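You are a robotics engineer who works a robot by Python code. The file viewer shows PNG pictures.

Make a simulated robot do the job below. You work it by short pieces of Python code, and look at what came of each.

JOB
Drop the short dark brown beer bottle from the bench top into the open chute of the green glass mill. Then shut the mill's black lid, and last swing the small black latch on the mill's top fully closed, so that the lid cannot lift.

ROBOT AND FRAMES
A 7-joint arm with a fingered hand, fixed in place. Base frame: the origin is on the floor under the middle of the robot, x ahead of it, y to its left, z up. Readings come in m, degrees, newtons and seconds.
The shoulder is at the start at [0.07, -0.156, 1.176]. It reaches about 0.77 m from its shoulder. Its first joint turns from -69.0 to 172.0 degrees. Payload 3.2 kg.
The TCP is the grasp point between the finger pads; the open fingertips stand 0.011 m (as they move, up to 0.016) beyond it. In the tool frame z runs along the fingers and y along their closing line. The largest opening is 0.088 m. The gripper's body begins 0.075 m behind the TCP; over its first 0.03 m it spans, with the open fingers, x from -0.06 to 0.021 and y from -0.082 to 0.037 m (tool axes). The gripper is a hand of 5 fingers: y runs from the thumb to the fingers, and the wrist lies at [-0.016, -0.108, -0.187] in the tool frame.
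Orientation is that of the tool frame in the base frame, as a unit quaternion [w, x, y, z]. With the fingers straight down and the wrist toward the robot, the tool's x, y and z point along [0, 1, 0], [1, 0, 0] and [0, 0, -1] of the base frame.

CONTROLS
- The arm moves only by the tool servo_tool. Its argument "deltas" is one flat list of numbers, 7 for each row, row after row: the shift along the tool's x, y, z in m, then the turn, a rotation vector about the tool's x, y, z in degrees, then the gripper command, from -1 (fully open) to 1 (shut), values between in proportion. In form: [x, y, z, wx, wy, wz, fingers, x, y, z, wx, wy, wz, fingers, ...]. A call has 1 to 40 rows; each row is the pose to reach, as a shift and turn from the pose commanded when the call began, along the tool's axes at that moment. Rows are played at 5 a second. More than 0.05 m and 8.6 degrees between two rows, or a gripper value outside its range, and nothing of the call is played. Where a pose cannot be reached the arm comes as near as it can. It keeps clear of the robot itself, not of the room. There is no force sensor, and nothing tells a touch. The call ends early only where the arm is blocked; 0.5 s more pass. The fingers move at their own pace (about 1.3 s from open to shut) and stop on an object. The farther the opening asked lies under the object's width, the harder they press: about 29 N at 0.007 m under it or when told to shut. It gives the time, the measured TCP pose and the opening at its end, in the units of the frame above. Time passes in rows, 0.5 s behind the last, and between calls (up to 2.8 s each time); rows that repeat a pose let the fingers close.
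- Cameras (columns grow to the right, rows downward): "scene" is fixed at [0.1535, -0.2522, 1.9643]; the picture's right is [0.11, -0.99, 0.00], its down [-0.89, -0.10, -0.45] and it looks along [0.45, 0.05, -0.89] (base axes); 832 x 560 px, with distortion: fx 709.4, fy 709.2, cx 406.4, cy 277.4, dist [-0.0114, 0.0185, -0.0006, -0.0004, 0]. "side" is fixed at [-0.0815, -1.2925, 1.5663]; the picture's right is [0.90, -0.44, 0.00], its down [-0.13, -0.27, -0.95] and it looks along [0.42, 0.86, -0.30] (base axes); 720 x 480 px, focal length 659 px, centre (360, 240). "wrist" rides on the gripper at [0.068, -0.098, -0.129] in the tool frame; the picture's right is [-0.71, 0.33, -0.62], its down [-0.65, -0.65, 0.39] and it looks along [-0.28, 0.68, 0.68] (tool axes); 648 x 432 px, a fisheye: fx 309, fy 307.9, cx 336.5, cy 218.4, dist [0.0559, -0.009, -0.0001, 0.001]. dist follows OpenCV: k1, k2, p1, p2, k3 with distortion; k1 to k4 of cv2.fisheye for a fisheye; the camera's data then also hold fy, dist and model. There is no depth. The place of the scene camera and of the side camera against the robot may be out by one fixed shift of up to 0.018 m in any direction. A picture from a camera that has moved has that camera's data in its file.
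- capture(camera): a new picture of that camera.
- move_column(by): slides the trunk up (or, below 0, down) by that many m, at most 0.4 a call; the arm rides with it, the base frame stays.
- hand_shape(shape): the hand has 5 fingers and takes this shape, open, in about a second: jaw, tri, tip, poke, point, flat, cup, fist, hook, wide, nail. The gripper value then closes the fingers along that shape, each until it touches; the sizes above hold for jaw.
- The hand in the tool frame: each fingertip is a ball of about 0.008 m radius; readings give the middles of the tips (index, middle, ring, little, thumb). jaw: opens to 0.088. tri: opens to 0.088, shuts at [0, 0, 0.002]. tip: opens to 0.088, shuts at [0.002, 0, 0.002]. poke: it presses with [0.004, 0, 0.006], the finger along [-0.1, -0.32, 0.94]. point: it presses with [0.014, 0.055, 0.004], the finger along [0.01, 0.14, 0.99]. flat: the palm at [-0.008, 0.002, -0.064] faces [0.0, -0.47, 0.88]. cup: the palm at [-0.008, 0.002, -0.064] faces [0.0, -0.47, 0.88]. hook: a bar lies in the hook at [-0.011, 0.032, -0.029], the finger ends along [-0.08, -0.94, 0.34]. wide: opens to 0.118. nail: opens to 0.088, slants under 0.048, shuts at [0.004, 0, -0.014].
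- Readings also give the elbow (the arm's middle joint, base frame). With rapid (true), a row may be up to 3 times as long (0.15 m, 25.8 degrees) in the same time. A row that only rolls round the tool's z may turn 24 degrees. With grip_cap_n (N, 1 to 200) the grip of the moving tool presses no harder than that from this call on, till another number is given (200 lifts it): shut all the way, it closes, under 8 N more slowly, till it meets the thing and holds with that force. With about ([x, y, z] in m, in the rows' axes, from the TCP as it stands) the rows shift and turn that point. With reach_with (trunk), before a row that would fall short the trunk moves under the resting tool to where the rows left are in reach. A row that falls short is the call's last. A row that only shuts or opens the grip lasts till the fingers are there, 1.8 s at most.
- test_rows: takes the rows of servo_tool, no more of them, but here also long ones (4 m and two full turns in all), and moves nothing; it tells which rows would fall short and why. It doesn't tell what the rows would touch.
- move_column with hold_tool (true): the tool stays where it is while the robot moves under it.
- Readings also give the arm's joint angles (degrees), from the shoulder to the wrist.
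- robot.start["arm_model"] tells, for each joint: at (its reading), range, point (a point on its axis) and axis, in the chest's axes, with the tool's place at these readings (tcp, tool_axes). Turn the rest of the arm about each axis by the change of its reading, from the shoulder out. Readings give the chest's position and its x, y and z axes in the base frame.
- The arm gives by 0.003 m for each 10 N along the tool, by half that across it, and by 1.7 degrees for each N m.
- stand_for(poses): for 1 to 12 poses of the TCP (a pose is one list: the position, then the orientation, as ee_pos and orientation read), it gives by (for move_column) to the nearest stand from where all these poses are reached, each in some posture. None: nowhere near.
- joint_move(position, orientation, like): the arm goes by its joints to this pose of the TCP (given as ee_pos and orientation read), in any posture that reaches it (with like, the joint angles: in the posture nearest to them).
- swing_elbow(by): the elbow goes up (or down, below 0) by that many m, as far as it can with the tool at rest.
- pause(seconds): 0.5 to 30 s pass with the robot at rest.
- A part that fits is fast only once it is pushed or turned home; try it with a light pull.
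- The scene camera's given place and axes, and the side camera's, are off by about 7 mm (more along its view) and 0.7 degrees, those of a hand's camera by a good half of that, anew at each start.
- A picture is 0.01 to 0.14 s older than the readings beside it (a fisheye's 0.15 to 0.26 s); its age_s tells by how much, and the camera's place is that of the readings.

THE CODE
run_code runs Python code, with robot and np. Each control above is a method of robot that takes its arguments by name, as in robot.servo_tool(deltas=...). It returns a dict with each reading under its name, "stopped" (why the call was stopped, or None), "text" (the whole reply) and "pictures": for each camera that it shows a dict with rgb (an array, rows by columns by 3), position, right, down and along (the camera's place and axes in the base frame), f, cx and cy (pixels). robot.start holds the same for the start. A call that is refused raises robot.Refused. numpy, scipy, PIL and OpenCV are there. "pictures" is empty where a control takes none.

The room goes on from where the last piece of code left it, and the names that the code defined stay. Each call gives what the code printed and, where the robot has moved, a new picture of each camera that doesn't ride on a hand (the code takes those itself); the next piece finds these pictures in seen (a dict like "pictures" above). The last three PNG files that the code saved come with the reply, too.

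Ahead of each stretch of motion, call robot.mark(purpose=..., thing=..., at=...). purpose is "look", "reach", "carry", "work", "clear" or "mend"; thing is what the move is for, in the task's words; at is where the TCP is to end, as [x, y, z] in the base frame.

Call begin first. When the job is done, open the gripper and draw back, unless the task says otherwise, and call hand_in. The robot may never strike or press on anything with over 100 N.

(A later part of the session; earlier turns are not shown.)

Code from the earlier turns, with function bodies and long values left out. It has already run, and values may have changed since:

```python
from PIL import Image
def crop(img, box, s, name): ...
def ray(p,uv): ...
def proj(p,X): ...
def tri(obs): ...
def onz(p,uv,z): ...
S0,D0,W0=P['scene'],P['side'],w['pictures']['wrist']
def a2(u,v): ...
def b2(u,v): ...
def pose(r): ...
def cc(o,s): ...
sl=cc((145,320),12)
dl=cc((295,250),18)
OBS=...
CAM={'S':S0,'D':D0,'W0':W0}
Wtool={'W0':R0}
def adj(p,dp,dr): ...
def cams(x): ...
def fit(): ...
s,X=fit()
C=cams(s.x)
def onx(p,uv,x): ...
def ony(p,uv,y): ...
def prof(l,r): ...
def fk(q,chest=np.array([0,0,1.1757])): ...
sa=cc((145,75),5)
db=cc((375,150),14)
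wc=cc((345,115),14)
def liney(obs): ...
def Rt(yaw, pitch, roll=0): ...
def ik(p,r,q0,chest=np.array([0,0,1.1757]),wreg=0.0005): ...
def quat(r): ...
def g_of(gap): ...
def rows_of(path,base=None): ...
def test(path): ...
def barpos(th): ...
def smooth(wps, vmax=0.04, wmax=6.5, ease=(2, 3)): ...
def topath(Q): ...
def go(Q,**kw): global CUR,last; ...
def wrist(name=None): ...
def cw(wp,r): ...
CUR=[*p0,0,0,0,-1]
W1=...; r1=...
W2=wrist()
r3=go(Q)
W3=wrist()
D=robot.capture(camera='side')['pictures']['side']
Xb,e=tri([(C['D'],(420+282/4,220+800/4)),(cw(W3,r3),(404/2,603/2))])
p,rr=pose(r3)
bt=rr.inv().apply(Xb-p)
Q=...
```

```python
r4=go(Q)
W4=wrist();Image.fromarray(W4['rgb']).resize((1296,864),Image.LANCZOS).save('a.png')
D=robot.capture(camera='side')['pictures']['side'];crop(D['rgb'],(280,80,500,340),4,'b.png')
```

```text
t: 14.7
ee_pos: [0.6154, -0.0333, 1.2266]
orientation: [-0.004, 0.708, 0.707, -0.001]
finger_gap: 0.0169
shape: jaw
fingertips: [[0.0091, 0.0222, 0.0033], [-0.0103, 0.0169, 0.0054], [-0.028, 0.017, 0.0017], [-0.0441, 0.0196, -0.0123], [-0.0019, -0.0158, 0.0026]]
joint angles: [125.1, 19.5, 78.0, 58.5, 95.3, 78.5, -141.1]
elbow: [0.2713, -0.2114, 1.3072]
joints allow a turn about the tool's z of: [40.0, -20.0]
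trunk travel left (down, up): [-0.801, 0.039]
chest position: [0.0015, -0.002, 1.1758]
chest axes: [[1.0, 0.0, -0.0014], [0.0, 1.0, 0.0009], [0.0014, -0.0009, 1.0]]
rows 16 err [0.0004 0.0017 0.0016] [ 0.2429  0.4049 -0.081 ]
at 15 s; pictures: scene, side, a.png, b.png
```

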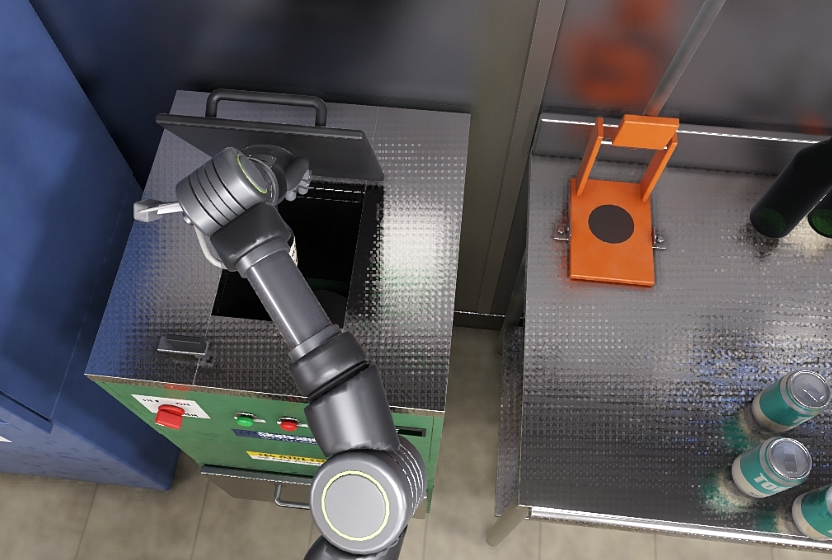

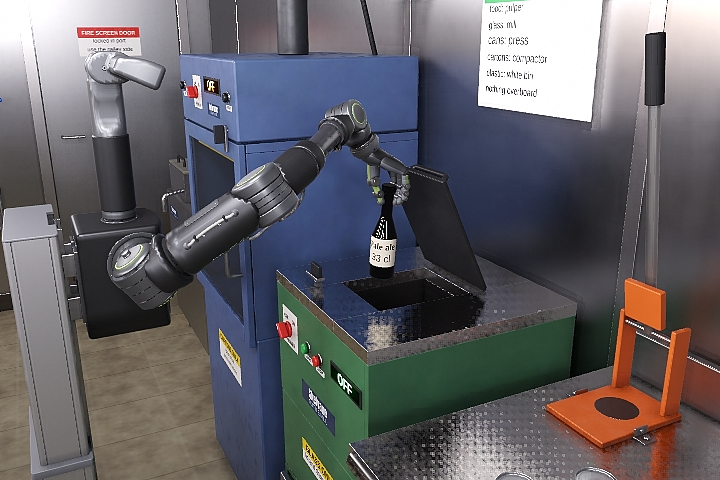

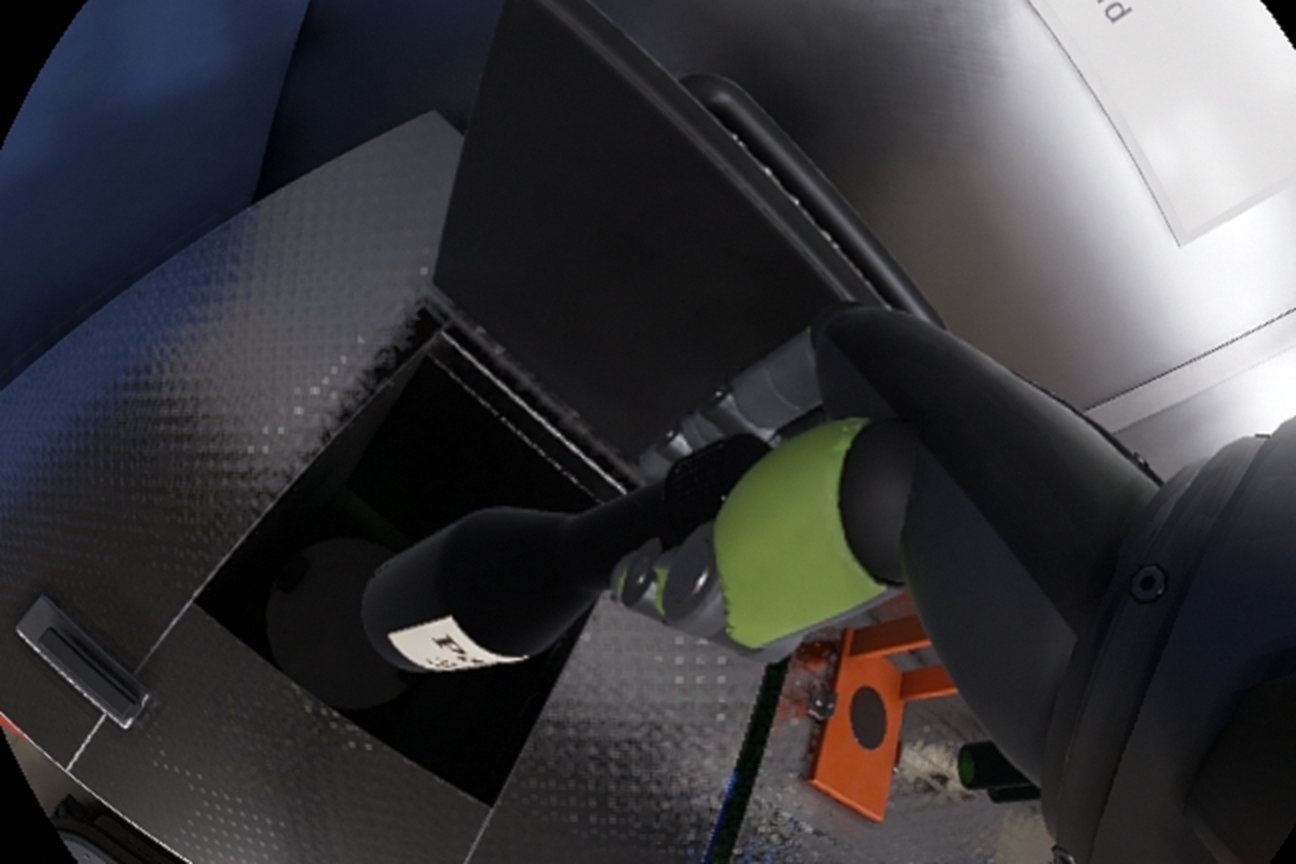

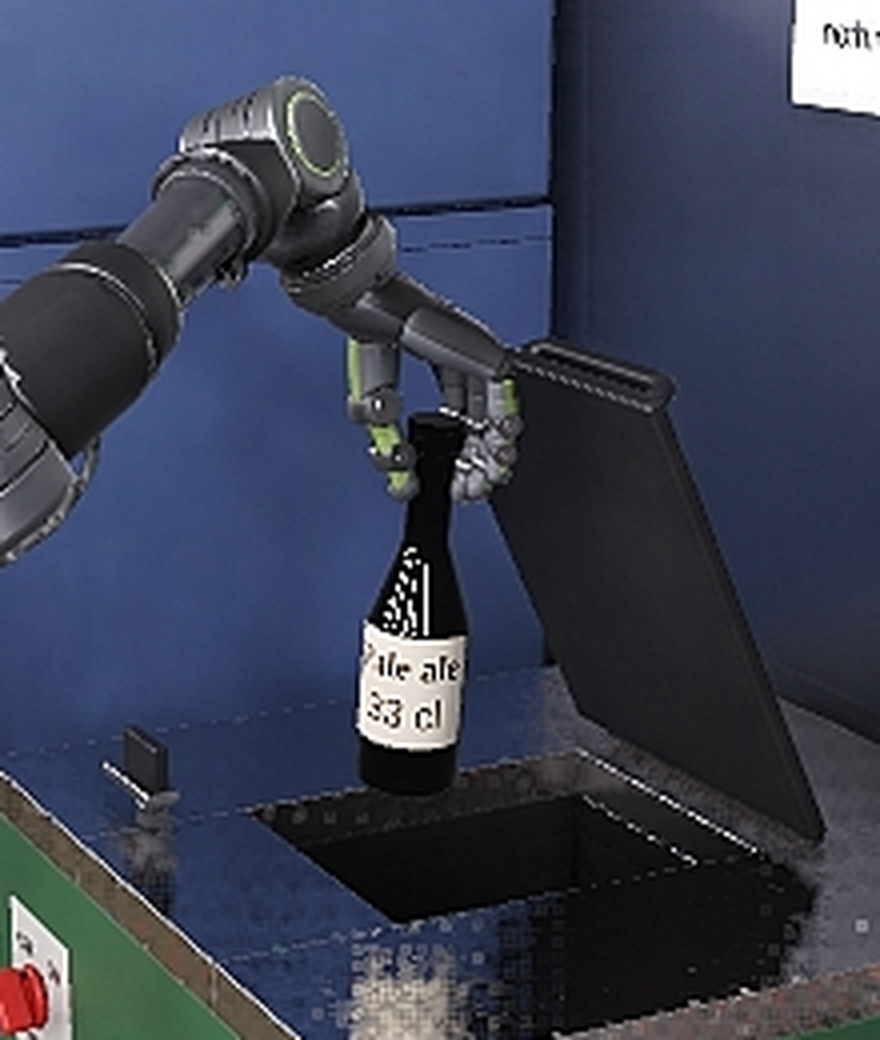

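```python
robot.mark(purpose='carry',thing='short dark brown beer bottle',at=[.652,-.03,1.05])
Q=smooth([CUR,[.627,-.033,1.15,0,0,0,1],[.652,-.03,1.05,0,0,0,1]],vmax=0.035,ease=(2,2))
Q+=[np.r_[Q[-1][:6],g_of(0.078)]]
r5=go(Q)
W5=wrist();Image.fromarray(W5['rgb']).resize((1296,864),Image.LANCZOS).save('a.png')
def gam(img,g=0.5): return (255*(img/255.)**g).astype(np.uint8)
Image.fromarray(gam(W5['rgb'])).resize((1296,864),Image.LANCZOS).save('b.png')
```

```text
t: 18.1
ee_pos: [0.6527, -0.0295, 1.0515]
orientation: [-0.003, 0.708, 0.706, -0.001]
finger_gap: 0.0757
shape: jaw
fingertips: [[0.0084, 0.0447, 0.0003], [-0.0096, 0.0462, 0.003], [-0.0278, 0.0469, 0.0012], [-0.0445, 0.0443, -0.0192], [0.0002, -0.0476, 0.0016]]
joint angles: [110.4, 21.8, 69.0, 67.2, 85.4, 59.4, -130.2]
elbow: [0.2985, -0.2224, 1.2527]
joints allow a turn about the tool's z of: [50.0, -20.0]
trunk travel left (down, up): [-0.801, 0.039]
chest position: [0.0014, -0.0019, 1.1758]
chest axes: [[1.0, 0.0, -0.0012], [0.0, 1.0, 0.0008], [0.0012, -0.0008, 1.0]]
rows 9 err [0.0007 0.0005 0.0015] [ 0.1621  0.3242 -0.1621]
at 18 s; pictures: scene, side, a.png, b.png
```

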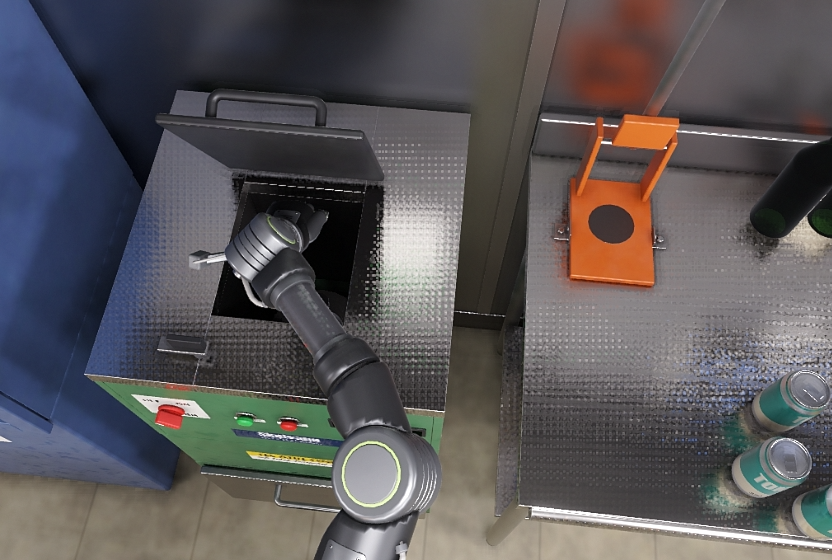

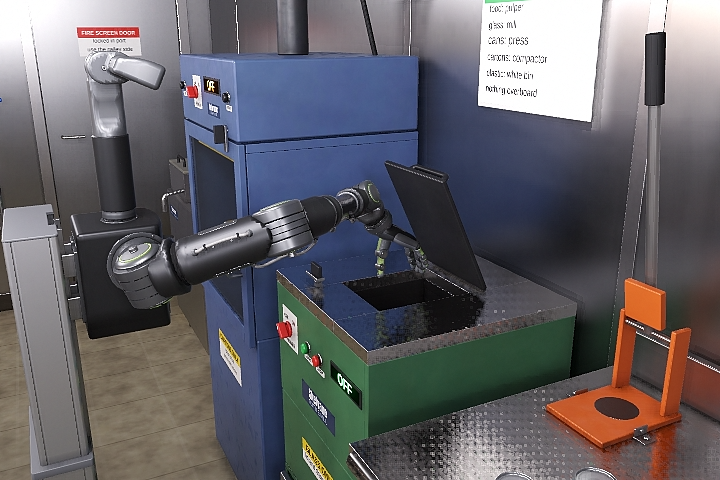

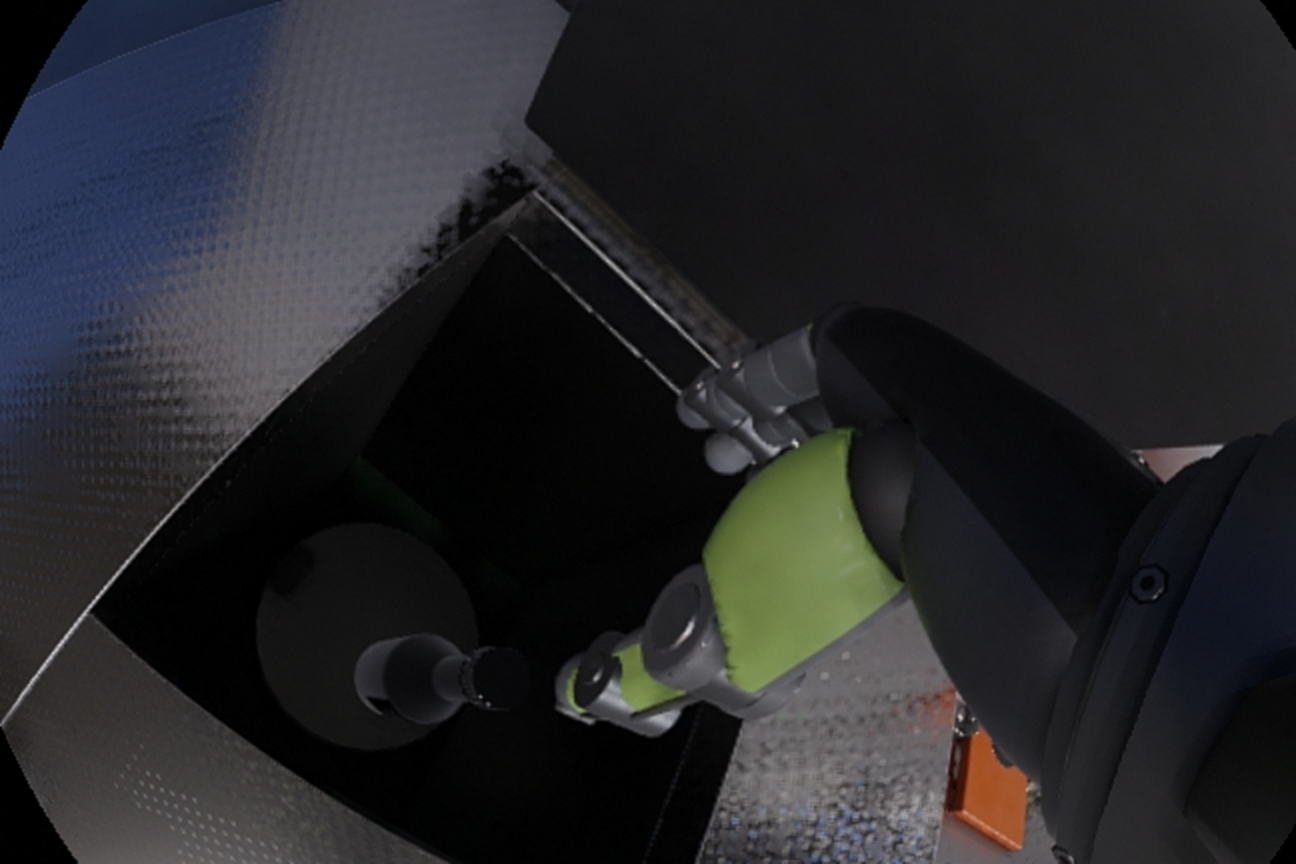

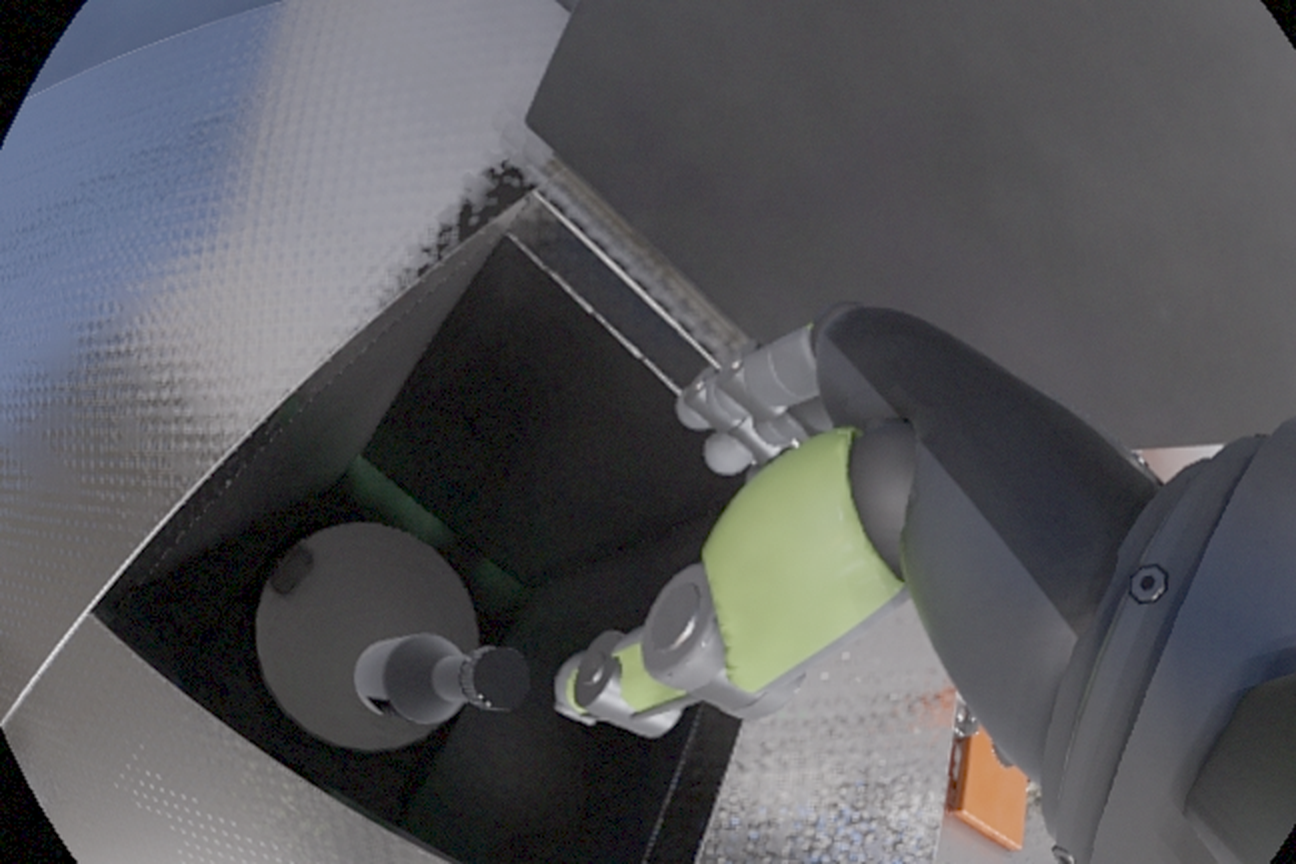

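```python
W5b=wrist();Image.fromarray(gam(W5b['rgb'])).resize((1296,864),Image.LANCZOS).save('a.png')
crop(gam(W4['rgb'],0.7),(0,285,110,395),9,'b.png')
c5=cw(W5,r5)
o,d1=ray(c5,(497/2,647/2));o,d2=ray(c5,(499/2,709/2));ang=np.arccos(d1@d2);print('top of bottle',o+(d1+d2)/2*0.032/ang)
c4=cw(W4,r4)
for n in ['ch FL','ch BL','ch FR','top BL','lid BL','bar FL','bar FR','fin FL','fin FR']: print(n,proj(c4,X[n])[0]*2+.5,proj(c5,X[n])[0]*2+.5)
print(proj(c4,[[.7398,y,1.2789] for y in (.04,0,-.04)])*2)
```

```text
top of bottle [ 0.6439 -0.0626  0.8785]
ch FL [197.0481 597.6989] [ 99.6589 606.754 ]
ch BL [441.3605 330.63  ] [533.3896 194.7686]
ch FR [492.7237 802.2225] [657.4104 941.6449]
top BL [433.8257 110.2253] [503.7395 -38.7497]
lid BL [433.6481 282.4691] [525.0459 124.7866]
bar FL [ 16.1769 624.2061] [-255.0384  647.4814]
bar FR [125.0258 721.7396] [-52.757  872.4496]
fin FL [ 38.9763 635.9544] [-265.4329  681.8022]
fin FR [123.006  714.2184] [-95.7637 886.9174]
[[729.7534  93.8062]
 [806.5181 174.0099]
 [876.0155 253.0891]]
at 19 s; pictures: a.png, b.png
```

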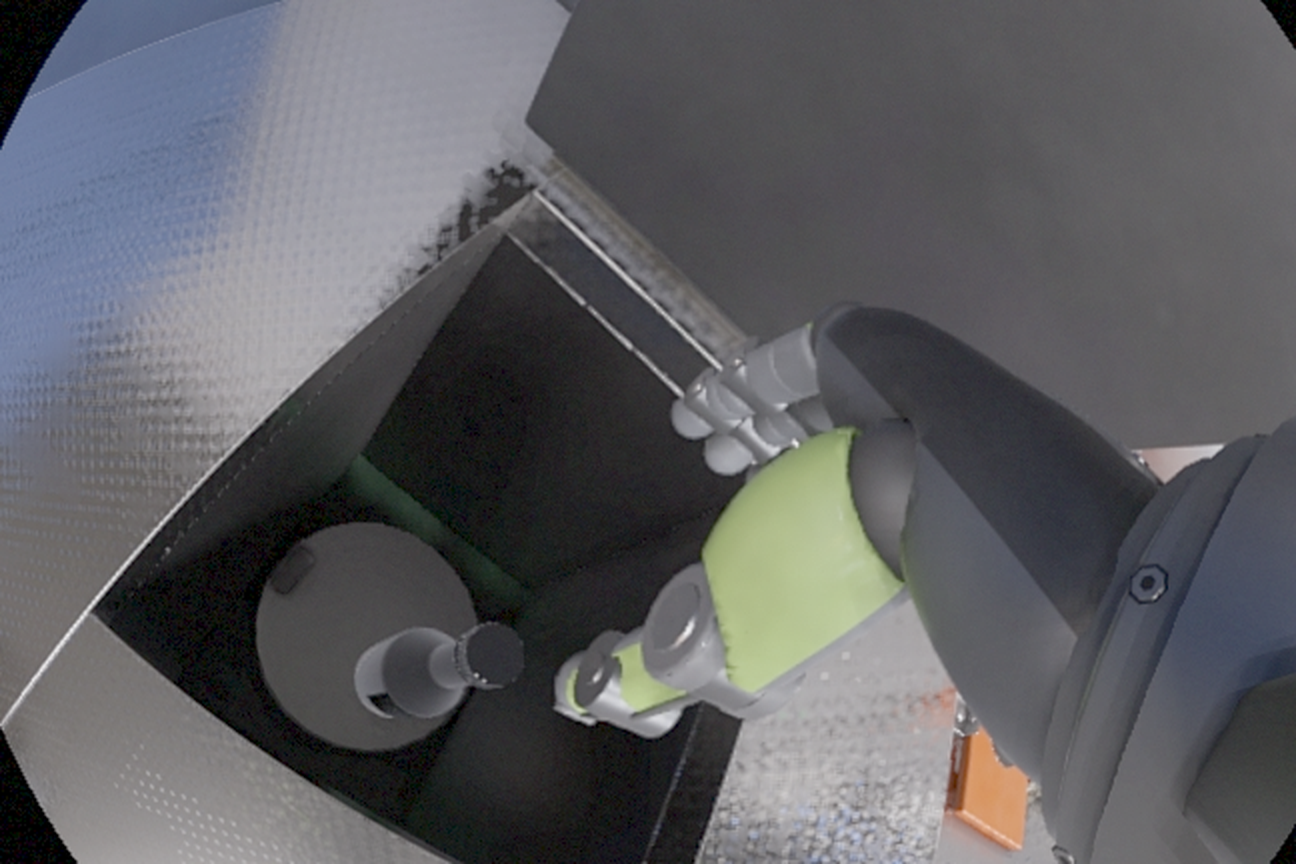

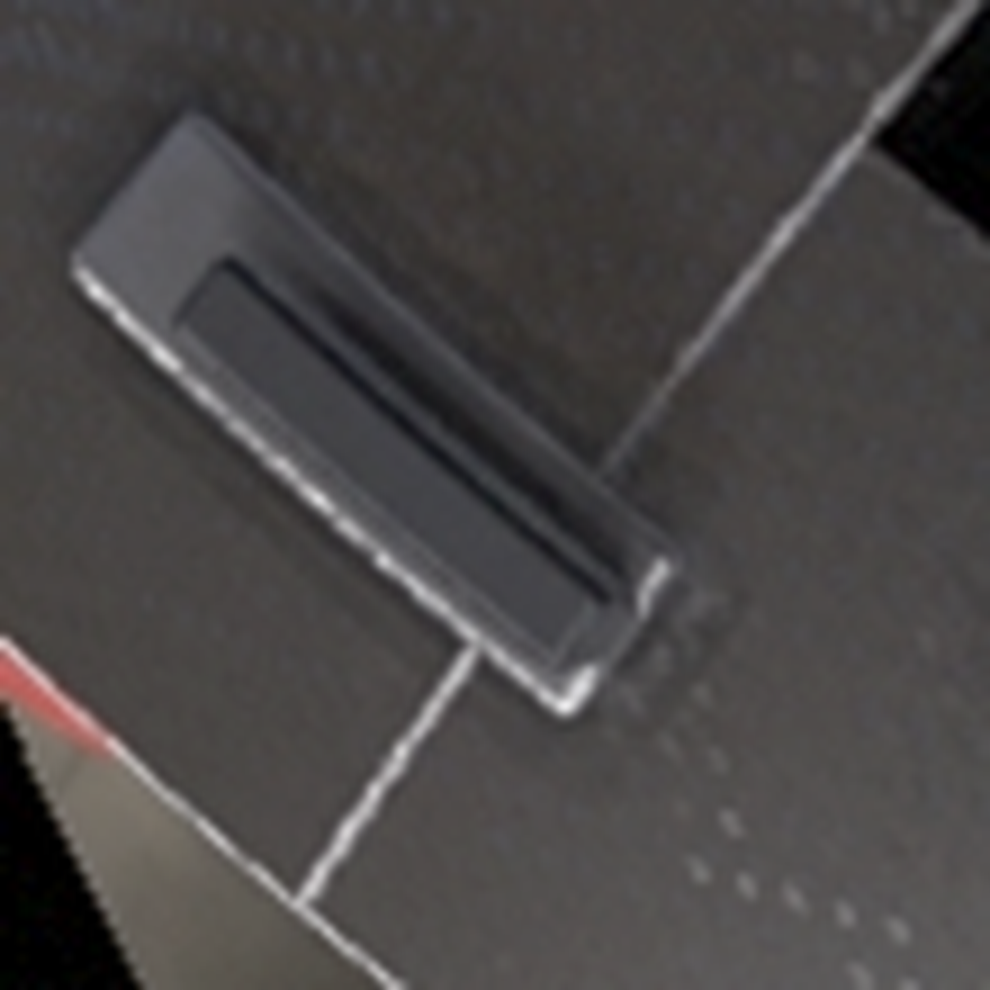

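```python
h2=cc((0,0),2); l4=cc((0,285),9)
CAM.update(W1=W1,W4=W4,W5=W5b);Wtool.update(W1=pose(r1)[1],W4=pose(r4)[1],W5=pose(r5)[1])
del OBS['or FL']['W0']
OBS['bottle top']['W1']=h2(603,566);OBS['or FL']['W1']=h2(292,373);OBS['or FR']['W1']=h2(483,378);OBS['or disc']['W1']=h2(382,249)
for n,uv in {'ch FL':l4(863,148),'ch BL':h2(443,332),'ch FR':h2(494,806),'top BL':h2(435,111),'lid BL':h2(434,283),'bar FL':l4(75,268),'bar FR':l4(568,712),'fin FL':l4(180,326),'fin FR':l4(555,665)}.items(): OBS[n]['W4']=uv
for n,uv in {'ch FL':h2(91,611),'ch BL':h2(537,193),'lid BL':h2(526,121)}.items(): OBS[n]['W5']=uv
OBS['bar BR']={'S':sl(760,258),'D':dl(535,505),'W4':l4(672,560)}
OBS['bar BL']={'S':sl(200,190),'W4':l4(195,112)}
OBS['fin BL']={'S':sl(275,172),'W4':l4(228,260)}
OBS['fin BR']={'S':sl(680,210),'D':dl(482,305),'W4':l4(600,603)}
s,X=fit(); C=cams(s.x); xc=s.x[:21]
print(s.cost,xc.reshape(-1,3))
cov=np.linalg.inv(s.jac.T@s.jac); sd=np.sqrt(np.diag(cov))[21:].reshape(-1,3)
for i,n in enumerate(X): print(n,X[n],sd[i],{c:np.round(proj(C[c],X[n])[0]-uv,1).tolist() for c,uv in OBS[n].items()})
print('bar',liney([(C['S'],sa(450,99)),(C['S'],sa(800,128)),(C['D'],db(650,242)),(C['D'],db(900,318)),(C['W0'],wc(700,510)),(C['W4'],h2(803,172))]))
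print('lid edge low',liney([(C['S'],sa(200,250)),(C['S'],sa(1000,316)),(C['D'],db(300,242)),(C['D'],db(850,430)),(C['W0'],wc(400,455))]))
print('lid edge up',liney([(C['S'],sa(200,200)),(C['S'],sa(1000,272)),(C['D'],db(300,185)),(C['W0'],wc(290,250))]))
D=robot.capture(camera='side')['pictures']['side'];crop(gam(D['rgb'],.7),(455,255,505,305),18,'b.png')
crop(gam(D0['rgb'],.7),(298,255,332,292),24,'a.png')
```

```text
25.84600896135852 [[ 0.0044 -0.0073  0.0053]
 [ 0.0025 -0.0026 -0.0002]
 [ 0.0041 -0.0004 -0.0008]
 [-0.0008  0.0002  0.0021]
 [ 0.0089 -0.003  -0.0073]
 [-0.0032  0.0005  0.0003]
 [-0.0006 -0.0043  0.0009]]
top FL [0.4437 0.2379 0.9995] [0.0017 0.0019 0.0023] {'S': [-0.4, -0.0], 'D': [0.3, -0.3], 'W0': [0.3, 0.4]}
top FR [ 0.4435 -0.2815  0.9995] [0.0015 0.0016 0.0023] {'S': [0.2, 0.3], 'D': [-0.2, -0.3], 'W0': [0.2, -0.8]}
top BR [ 0.9734 -0.2815  1.0003] [0.0031 0.0025 0.0024] {'S': [-0.5, 0.4], 'D': [0.8, 0.2]}
top BL [0.9742 0.2369 0.9998] [0.0032 0.0025 0.0023] {'S': [0.5, -0.0], 'W0': [0.1, 0.0], 'W4': [-0.4, -0.4]}
ch FL [0.5537 0.078  1.0001] [0.0014 0.0016 0.0022] {'S': [-1.3, -0.1], 'D': [-0.9, -0.0], 'W0': [-2.0, 0.6], 'W4': [0.6, -1.1], 'W5': [0.2, 0.3]}
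ch BL [0.7943 0.0768 1.0001] [0.0023 0.0019 0.0022] {'S': [0.0, -0.6], 'D': [-0.2, 0.1], 'W0': [0.3, 0.3], 'W4': [-0.4, -0.5], 'W5': [-0.0, 0.5]}
ch BR [ 0.7935 -0.1231  0.9995] [0.0024 0.0022 0.0023] {'S': [0.5, 0.2], 'D': [-0.3, -0.5], 'W0': [0.1, -1.2]}
ch FR [ 0.5542 -0.121   0.9999] [0.0015 0.0016 0.0023] {'S': [-0.1, -0.1], 'W0': [-0.1, 1.0], 'W4': [0.1, -0.2]}
lid TL [0.6884 0.1061 1.2819] [0.0022 0.0021 0.0022] {'S': [0.3, 0.5], 'D': [0.1, -0.3], 'W0': [-0.0, -1.1]}
lid TR [ 0.6898 -0.149   1.2794] [0.0023 0.0021 0.0025] {'S': [0.1, -0.3], 'D': [-0.5, 0.3]}
lid BR [ 0.8132 -0.1503  1.0146] [0.0028 0.0022 0.0031] {'S': [0.1, -0.3], 'D': [-0.4, 0.2]}
lid BL [0.8082 0.1044 1.0167] [0.0025 0.002  0.0025] {'S': [-0.9, -0.3], 'D': [-0.0, -0.1], 'W0': [0.0, 0.5], 'W4': [-0.4, -0.5], 'W5': [0.4, 0.7]}
bottle top [ 0.5483 -0.5283  1.1193] [0.0016 0.0018 0.0023] {'S': [0.1, 0.0], 'D': [0.0, -0.1], 'W0': [-0.5, -0.4], 'W1': [0.1, 0.1]}
bench FL [ 0.3449 -0.4051  0.9013] [0.0015 0.0016 0.0029] {'S': [-0.2, -0.1], 'D': [-0.2, 0.3], 'W0': [0.8, 0.0]}
green [0.4324 0.029  0.8713] [0.0018 0.0017 0.0029] {'S': [-0.1, 0.3], 'D': [0.2, -0.0], 'W0': [0.1, -0.2]}
red [ 0.4326 -0.0411  0.8711] [0.0017 0.0017 0.0029] {'S': [-0.2, 0.2], 'D': [0.0, 0.1], 'W0': [0.4, -0.2]}
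bar FL [0.4833 0.1323 1.0245] [0.0015 0.0016 0.0023] {'S': [0.8, 0.1], 'D': [0.1, -0.3], 'W0': [-0.1, 0.1], 'W4': [-0.2, -0.2]}
bar FR [0.4835 0.0644 1.0243] [0.0015 0.0015 0.0024] {'S': [-0.1, 0.1], 'D': [0.2, 0.1], 'W0': [0.8, 0.6], 'W4': [-0.2, -0.3]}
fin FL [0.4895 0.112  1.0528] [0.0015 0.0016 0.0025] {'S': [0.5, 0.1], 'D': [0.1, -0.1], 'W4': [-0.3, -0.1]}
fin FR [0.4892 0.0646 1.0532] [0.0014 0.0015 0.0024] {'S': [-0.1, -0.1], 'D': [0.2, 0.1], 'W4': [-0.0, 0.1]}
or FL [ 0.7237 -0.4734  0.911 ] [0.0022 0.0018 0.0031] {'S': [0.3, 0.5], 'D': [0.1, -0.0], 'W1': [-0.3, -0.3]}
or FR [ 0.7249 -0.6112  0.91  ] [0.0024 0.0021 0.003 ] {'S': [0.0, -0.9], 'D': [0.3, -0.1], 'W0': [0.2, 0.7], 'W1': [-0.3, 0.9]}
or disc [ 0.8307 -0.5418  0.9132] [0.0026 0.0021 0.0031] {'S': [-0.3, -0.1], 'D': [-0.1, 0.1], 'W1': [0.3, 0.0]}
bar BR [0.5029 0.0642 1.0249] [0.0015 0.0015 0.0025] {'S': [-0.2, -0.2], 'D': [-0.1, 0.2], 'W4': [0.1, 0.1]}
bar BL [0.5042 0.1324 1.0247] [0.0016 0.0019 0.0037] {'S': [0.1, 0.0], 'W4': [-0.1, -0.0]}
fin BL [0.4973 0.1124 1.0522] [0.0015 0.0017 0.0034] {'S': [0.4, -0.0], 'W4': [-0.2, -0.1]}
fin BR [0.4967 0.0643 1.0544] [0.0014 0.0015 0.0024] {'S': [-0.1, 0.0], 'D': [0.2, 0.0], 'W4': [-0.0, 0.0]}
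bar (array([0.7387, 1.28  ]), array([ 0.0001, -0.    ,  0.0004,  0.001 , -0.0003, -0.0011]))
lid edge low (array([0.6854, 1.2808]), array([-0.0003,  0.    , -0.0003, -0.0004,  0.0009]))
lid edge up (array([0.6951, 1.2862]), array([ 0.0007, -0.0006,  0.0004, -0.0006]))
at 19 s; pictures: b.png, a.png
```

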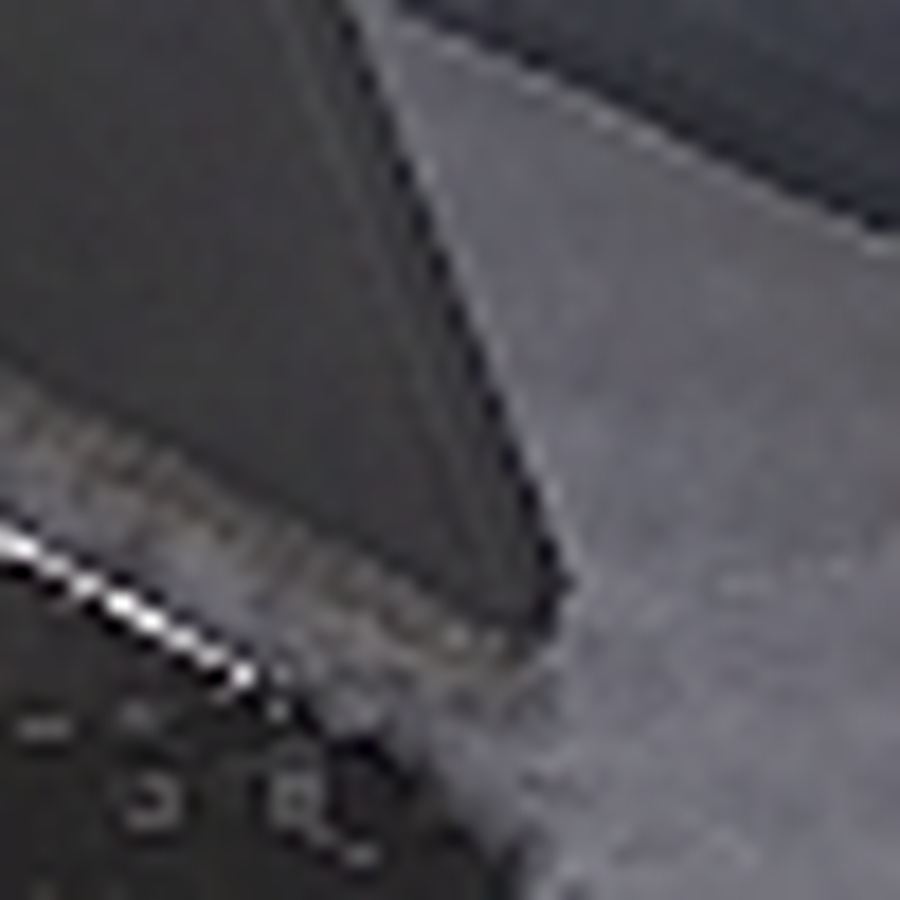

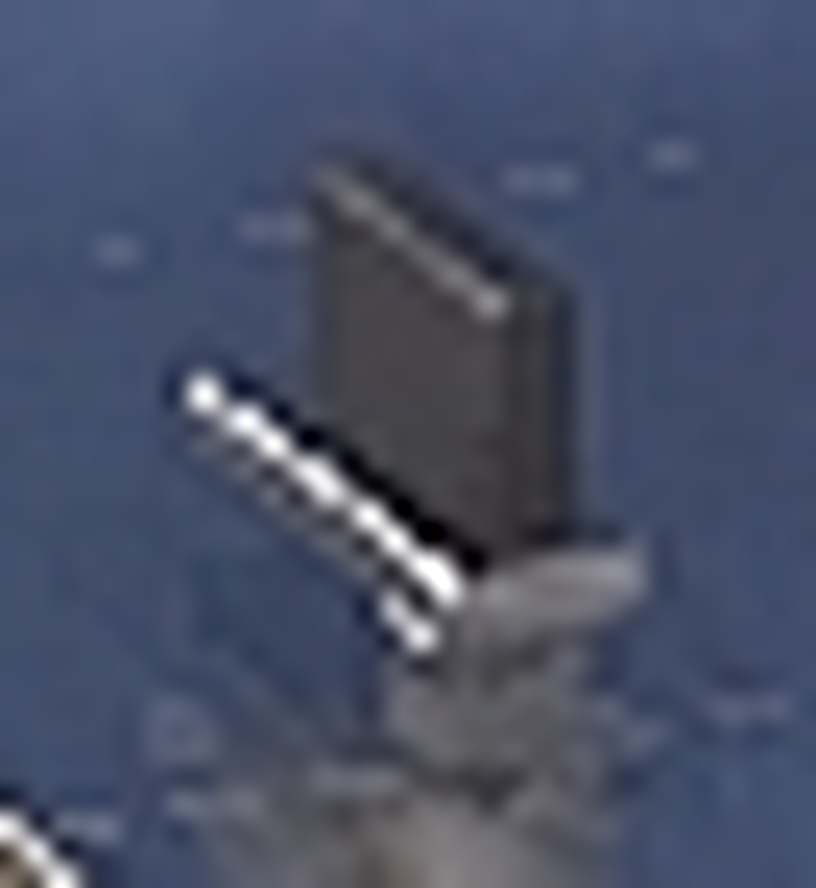

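```python
H=np.array([0.823,1.016]);TH0=65.0
def un(th):
    t=np.radians(th);return np.array([-np.cos(t),np.sin(t)]),np.array([np.sin(t),np.cos(t)])
def tolid(p,th):
    u,n=un(th);d=np.array(p)-H;return np.array([d@u,d@n])
def fromlid(a,th):
    u,n=un(th);return H+a[0]*u+a[1]*n
BAR=tolid([.7387,1.280],TH0);E1=tolid([.6850,1.2808],TH0);E2=tolid([.696,1.2862],TH0);print(BAR,E1,E2,tolid([.809,1.0155],TH0),fromlid(BAR,0))
def yz(p):
    t=np.radians(p);return np.array([np.cos(t),np.sin(t)]),np.array([np.sin(t),-np.cos(t)])
def hand2d(gap):
    h=gap/2+0.008;k=(gap-0.014)/0.064
    F=[(0.022,-0.066,.012),(0.026+0.012*k,-0.033,.010),(h+0.005*(1-k)-0.002*k,-0.016,.009),(h,0.003,.008)]
    T=[(-0.045,-0.095,.016),(-0.036-0.010*k,-0.05,.014),(-h-0.008*(1-k),-0.02,.010),(-h,0.002,.008)]
    Pm=[(0.022,-0.07,.012),(-0.045,-0.11,.016),(-0.108,-0.187,.045)]
    out={}
    for nm,c in(('F',F),('T',T),('P',Pm)):
        c=np.array(c);out[nm]=np.vstack([np.linspace(c[i],c[i+1],8) for i in range(len(c)-1)])
    return out
def clear(q,th):
    y,z=yz(q[4]);gap=max((1-q[6])/2*0.088,0.014);res={}
    for nm,c in hand2d(gap).items():
        Wp=np.array([q[0],q[2]])+c[:,:1]*y+c[:,1:2]*z
        L=np.array([tolid(w_,th) for w_ in Wp])
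        du=np.maximum(np.maximum(L[:,0]-E1[0],-L[:,0]),0);dn=np.maximum(np.maximum(L[:,1]-E2[1],E1[1]-L[:,1]),0)
        res[nm+'lid']=round(float((np.hypot(du,dn)-c[:,2]).min()),4)
        res[nm+'bar']=round(float((np.linalg.norm(L-BAR,axis=1)-c[:,2]-0.007).min()),4)
    return res
def atbar(th,p,by,bz,g,Y=-0.008):
    y,z=yz(p);t=fromlid(BAR,th)-by*y-bz*z
    return np.array([t[0],Y,t[1],0,p,0,g])
G=g_of(0.078)
fin=atbar(65,35,0.023,-0.009,G)
Qa=smooth([CUR,[.607,-.024,1.15,0,11,0,G],[.592,-.016,1.245,0,26,0,G],[.635,-.01,1.298,0,34,0,G],[.695,-.008,1.295,0,35,0,G],fin],vmax=0.036,ease=(2,3))
for q in Qa: print(q[:5],clear(q,65))
print()
ths=np.array([65,63.5,61,57.5,54,50.5,47,43.5,40,37,34.5,33]);
Qb=[atbar(t_,np.interp(t_,[33,65],[2,35]),0.030,-0.009,G) for t_ in ths]
for q,t_ in zip(Qb,ths): print(t_,q[:5],clear(q,t_))
t=test(topath(Qa+Qb))
```

```text
[0.2749 0.0352] [ 0.2983 -0.0132] [ 0.2986 -0.0009] [ 0.0055 -0.0129] [0.5481 1.0512]
[ 0.6461 -0.0295  1.0596  0.      0.8139] {'Flid': 0.0696, 'Fbar': 0.1509, 'Tlid': 0.1148, 'Tbar': 0.1646, 'Plid': 0.068, 'Pbar': 0.1459}
[ 0.635  -0.0285  1.0791  0.      2.6725] {'Flid': 0.0728, 'Fbar': 0.1395, 'Tlid': 0.1201, 'Tbar': 0.1644, 'Plid': 0.0716, 'Pbar': 0.1362}
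[ 0.6204 -0.0267  1.1095  0.      5.9944] {'Flid': 0.0742, 'Fbar': 0.1266, 'Tlid': 0.1265, 'Tbar': 0.1679, 'Plid': 0.0753, 'Pbar': 0.1241}
[ 0.6093 -0.0246  1.1413  0.      9.8783] {'Flid': 0.071, 'Fbar': 0.119, 'Tlid': 0.1306, 'Tbar': 0.1743, 'Plid': 0.0761, 'Pbar': 0.1178}
[ 0.6016 -0.0222  1.174   0.     14.4422] {'Flid': 0.0646, 'Fbar': 0.1091, 'Tlid': 0.1369, 'Tbar': 0.1825, 'Plid': 0.0743, 'Pbar': 0.1182}
[ 0.5954 -0.0195  1.2071  0.     19.8035] {'Flid': 0.0571, 'Fbar': 0.0986, 'Tlid': 0.1417, 'Tbar': 0.1867, 'Plid': 0.0806, 'Pbar': 0.1273}
[ 0.5921 -0.0164  1.2405  0.     25.3038] {'Flid': 0.0462, 'Fbar': 0.0902, 'Tlid': 0.1397, 'Tbar': 0.183, 'Plid': 0.0959, 'Pbar': 0.1411}
[ 0.602  -0.0134  1.272   0.     29.9141] {'Flid': 0.0346, 'Fbar': 0.0804, 'Tlid': 0.1194, 'Tbar': 0.1646, 'Plid': 0.1052, 'Pbar': 0.1463}
[ 0.6256 -0.0107  1.2954  0.     33.3875] {'Flid': 0.0342, 'Fbar': 0.0669, 'Tlid': 0.0903, 'Tbar': 0.1367, 'Plid': 0.1045, 'Pbar': 0.1395}
[ 0.6589 -0.0089  1.2975  0.     34.6105] {'Flid': 0.0279, 'Fbar': 0.0424, 'Tlid': 0.0567, 'Tbar': 0.1028, 'Plid': 0.0871, 'Pbar': 0.115}
[ 0.6926 -0.008   1.2953  0.     34.9968] {'Flid': 0.0419, 'Fbar': 0.0252, 'Tlid': 0.025, 'Tbar': 0.0695, 'Plid': 0.0713, 'Pbar': 0.0902}
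[ 0.7127 -0.008   1.2815  0.     35.    ] {'Flid': 0.0425, 'Fbar': 0.0147, 'Tlid': 0.0125, 'Tbar': 0.0539, 'Plid': 0.0537, 'Pbar': 0.0672}
[ 0.7214 -0.008   1.267   0.     35.    ] {'Flid': 0.0333, 'Fbar': 0.0095, 'Tlid': 0.0108, 'Tbar': 0.0531, 'Plid': 0.0383, 'Pbar': 0.0503}
[ 0.725  -0.008   1.2594  0.     35.    ] {'Flid': 0.0281, 'Fbar': 0.0068, 'Tlid': 0.0107, 'Tbar': 0.0537, 'Plid': 0.0303, 'Pbar': 0.042}

65.0 [ 0.7193 -0.008   1.2554  0.     35.    ] {'Flid': 0.022, 'Fbar': -0.0001, 'Tlid': 0.0176, 'Tbar': 0.0607, 'Plid': 0.0273, 'Pbar': 0.0425}
63.5 [ 0.7117 -0.008   1.2537  0.     33.4531] {'Flid': 0.0242, 'Fbar': -0.0001, 'Tlid': 0.0185, 'Tbar': 0.0607, 'Plid': 0.0295, 'Pbar': 0.0425}
61.0 [ 0.6994 -0.008   1.2504  0.     30.875 ] {'Flid': 0.0276, 'Fbar': -0.0001, 'Tlid': 0.0168, 'Tbar': 0.0607, 'Plid': 0.0331, 'Pbar': 0.0425}
57.5 [ 0.6824 -0.008   1.245   0.     27.2656] {'Flid': 0.0323, 'Fbar': -0.0001, 'Tlid': 0.0151, 'Tbar': 0.0607, 'Plid': 0.0384, 'Pbar': 0.0425}
54.0 [ 0.666  -0.008   1.2388  0.     23.6562] {'Flid': 0.0365, 'Fbar': -0.0001, 'Tlid': 0.0142, 'Tbar': 0.0607, 'Plid': 0.0437, 'Pbar': 0.0425}
50.5 [ 0.6502 -0.008   1.2317  0.     20.0469] {'Flid': 0.0401, 'Fbar': -0.0001, 'Tlid': 0.014, 'Tbar': 0.0607, 'Plid': 0.049, 'Pbar': 0.0425}
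47.0 [ 0.635  -0.008   1.2239  0.     16.4375] {'Flid': 0.0379, 'Fbar': -0.0001, 'Tlid': 0.0143, 'Tbar': 0.0607, 'Plid': 0.0541, 'Pbar': 0.0425}
43.5 [ 0.6206 -0.008   1.2153  0.     12.8281] {'Flid': 0.0356, 'Fbar': -0.0001, 'Tlid': 0.0154, 'Tbar': 0.0607, 'Plid': 0.0588, 'Pbar': 0.0425}
40.0 [ 0.6069 -0.008   1.2059  0.      9.2188] {'Flid': 0.0331, 'Fbar': -0.0001, 'Tlid': 0.0173, 'Tbar': 0.0607, 'Plid': 0.0633, 'Pbar': 0.0425}
37.0 [ 0.5958 -0.008   1.1974  0.      6.125 ] {'Flid': 0.0309, 'Fbar': -0.0001, 'Tlid': 0.0201, 'Tbar': 0.0607, 'Plid': 0.0669, 'Pbar': 0.0425}
34.5 [ 0.587  -0.008   1.1898  0.      3.5469] {'Flid': 0.0291, 'Fbar': -0.0001, 'Tlid': 0.0234, 'Tbar': 0.0607, 'Plid': 0.0698, 'Pbar': 0.0425}
33.0 [ 0.5819 -0.008   1.1852  0.      2.    ] {'Flid': 0.028, 'Fbar': -0.0001, 'Tlid': 0.0257, 'Tbar': 0.0607, 'Plid': 0.0715, 'Pbar': 0.0425}
every row is in reach
fingertips at the last pose, as now bent (base frame): [[0.627, 0.001, 1.187], [0.629, -0.017, 1.184], [0.629, -0.035, 1.186], [0.625, -0.052, 1.205], [0.535, -0.007, 1.182]]
at 19 s; pictures: scene, side
```

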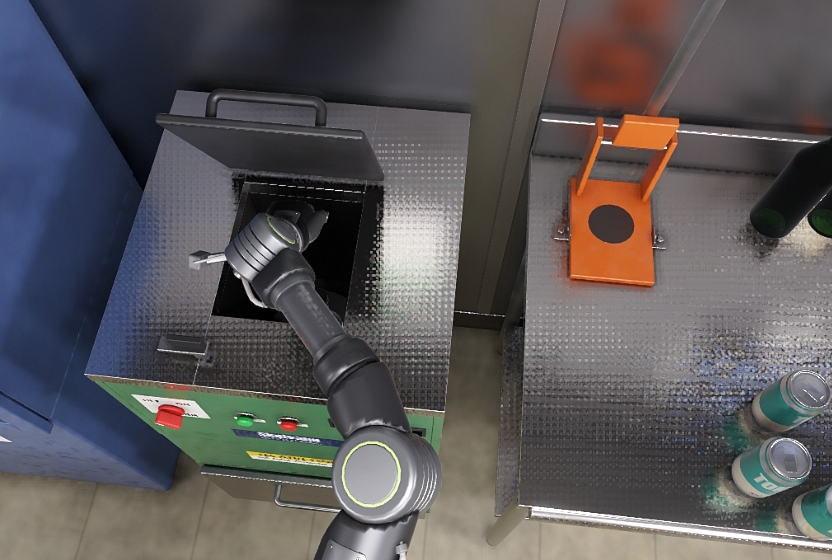

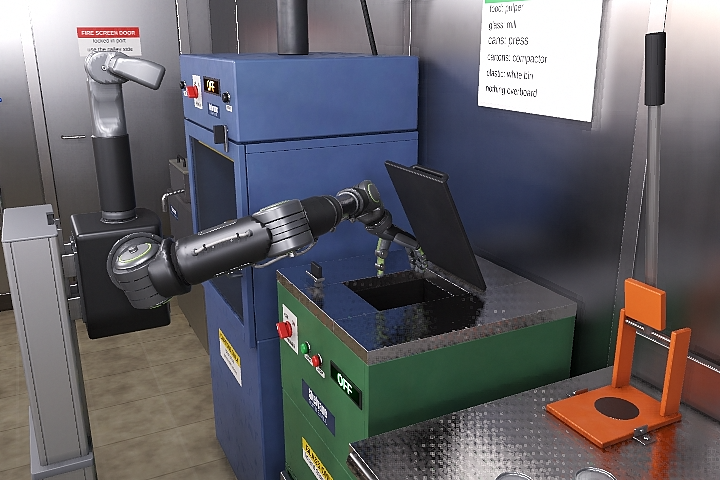

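```python
fin=atbar(65,35,0.026,-0.010,-1)
Qa=smooth([CUR,[.607,-.024,1.15,0,11,0,-.9],[.592,-.016,1.245,0,26,0,-1],[.635,-.01,1.296,0,34,0,-1],[.693,-.008,1.293,0,35,0,-1],fin],vmax=0.036,ease=(2,3))
print(clear(Qa[-1],65),clear(Qa[-3],65))
robot.mark(purpose='reach',thing="mill's black lid",at=[float(v) for v in fin[:3]])
r6=go(Qa)
W6=wrist();Image.fromarray(gam(W6['rgb'],.7)).resize((1296,864),Image.LANCZOS).save('a.png')
D=robot.capture(camera='side')['pictures']['side'];crop(gam(D['rgb'],.7),(340,110,480,220),8,'b.png')
```

```text
{'Flid': 0.0254, 'Fbar': 0.0068, 'Tlid': 0.0172, 'Tbar': 0.0599, 'Plid': 0.028, 'Pbar': 0.0411} {'Flid': 0.0408, 'Fbar': 0.0162, 'Tlid': 0.02, 'Tbar': 0.0613, 'Plid': 0.0513, 'Pbar': 0.0659}
t: 22.5
ee_pos: [0.7227, -0.0062, 1.2571]
orientation: [0.213, 0.676, 0.673, 0.212]
finger_gap: 0.087
shape: jaw
fingertips: [[0.0087, 0.0504, -0.0009], [-0.0105, 0.0512, 0.0034], [-0.0278, 0.0498, -0.0008], [-0.0446, 0.0435, -0.018], [-0.0007, -0.0528, 0.002]]
joint angles: [121.5, 16.2, 71.0, 60.3, 62.9, 47.8, -118.2]
elbow: [0.2864, -0.1998, 1.297]
joints allow a turn about the tool's z of: [40.0, -30.0]
trunk travel left (down, up): [-0.801, 0.039]
chest position: [0.0022, -0.0017, 1.1753]
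chest axes: [[1.0, 0.0, -0.0013], [0.0, 1.0, 0.0007], [0.0013, -0.0007, 1.0]]
rows 14 err [-0.0004  0.0018  0.0002] [-0.0042  0.0261 -0.2562]
at 23 s; pictures: scene, side, a.png, b.png
```

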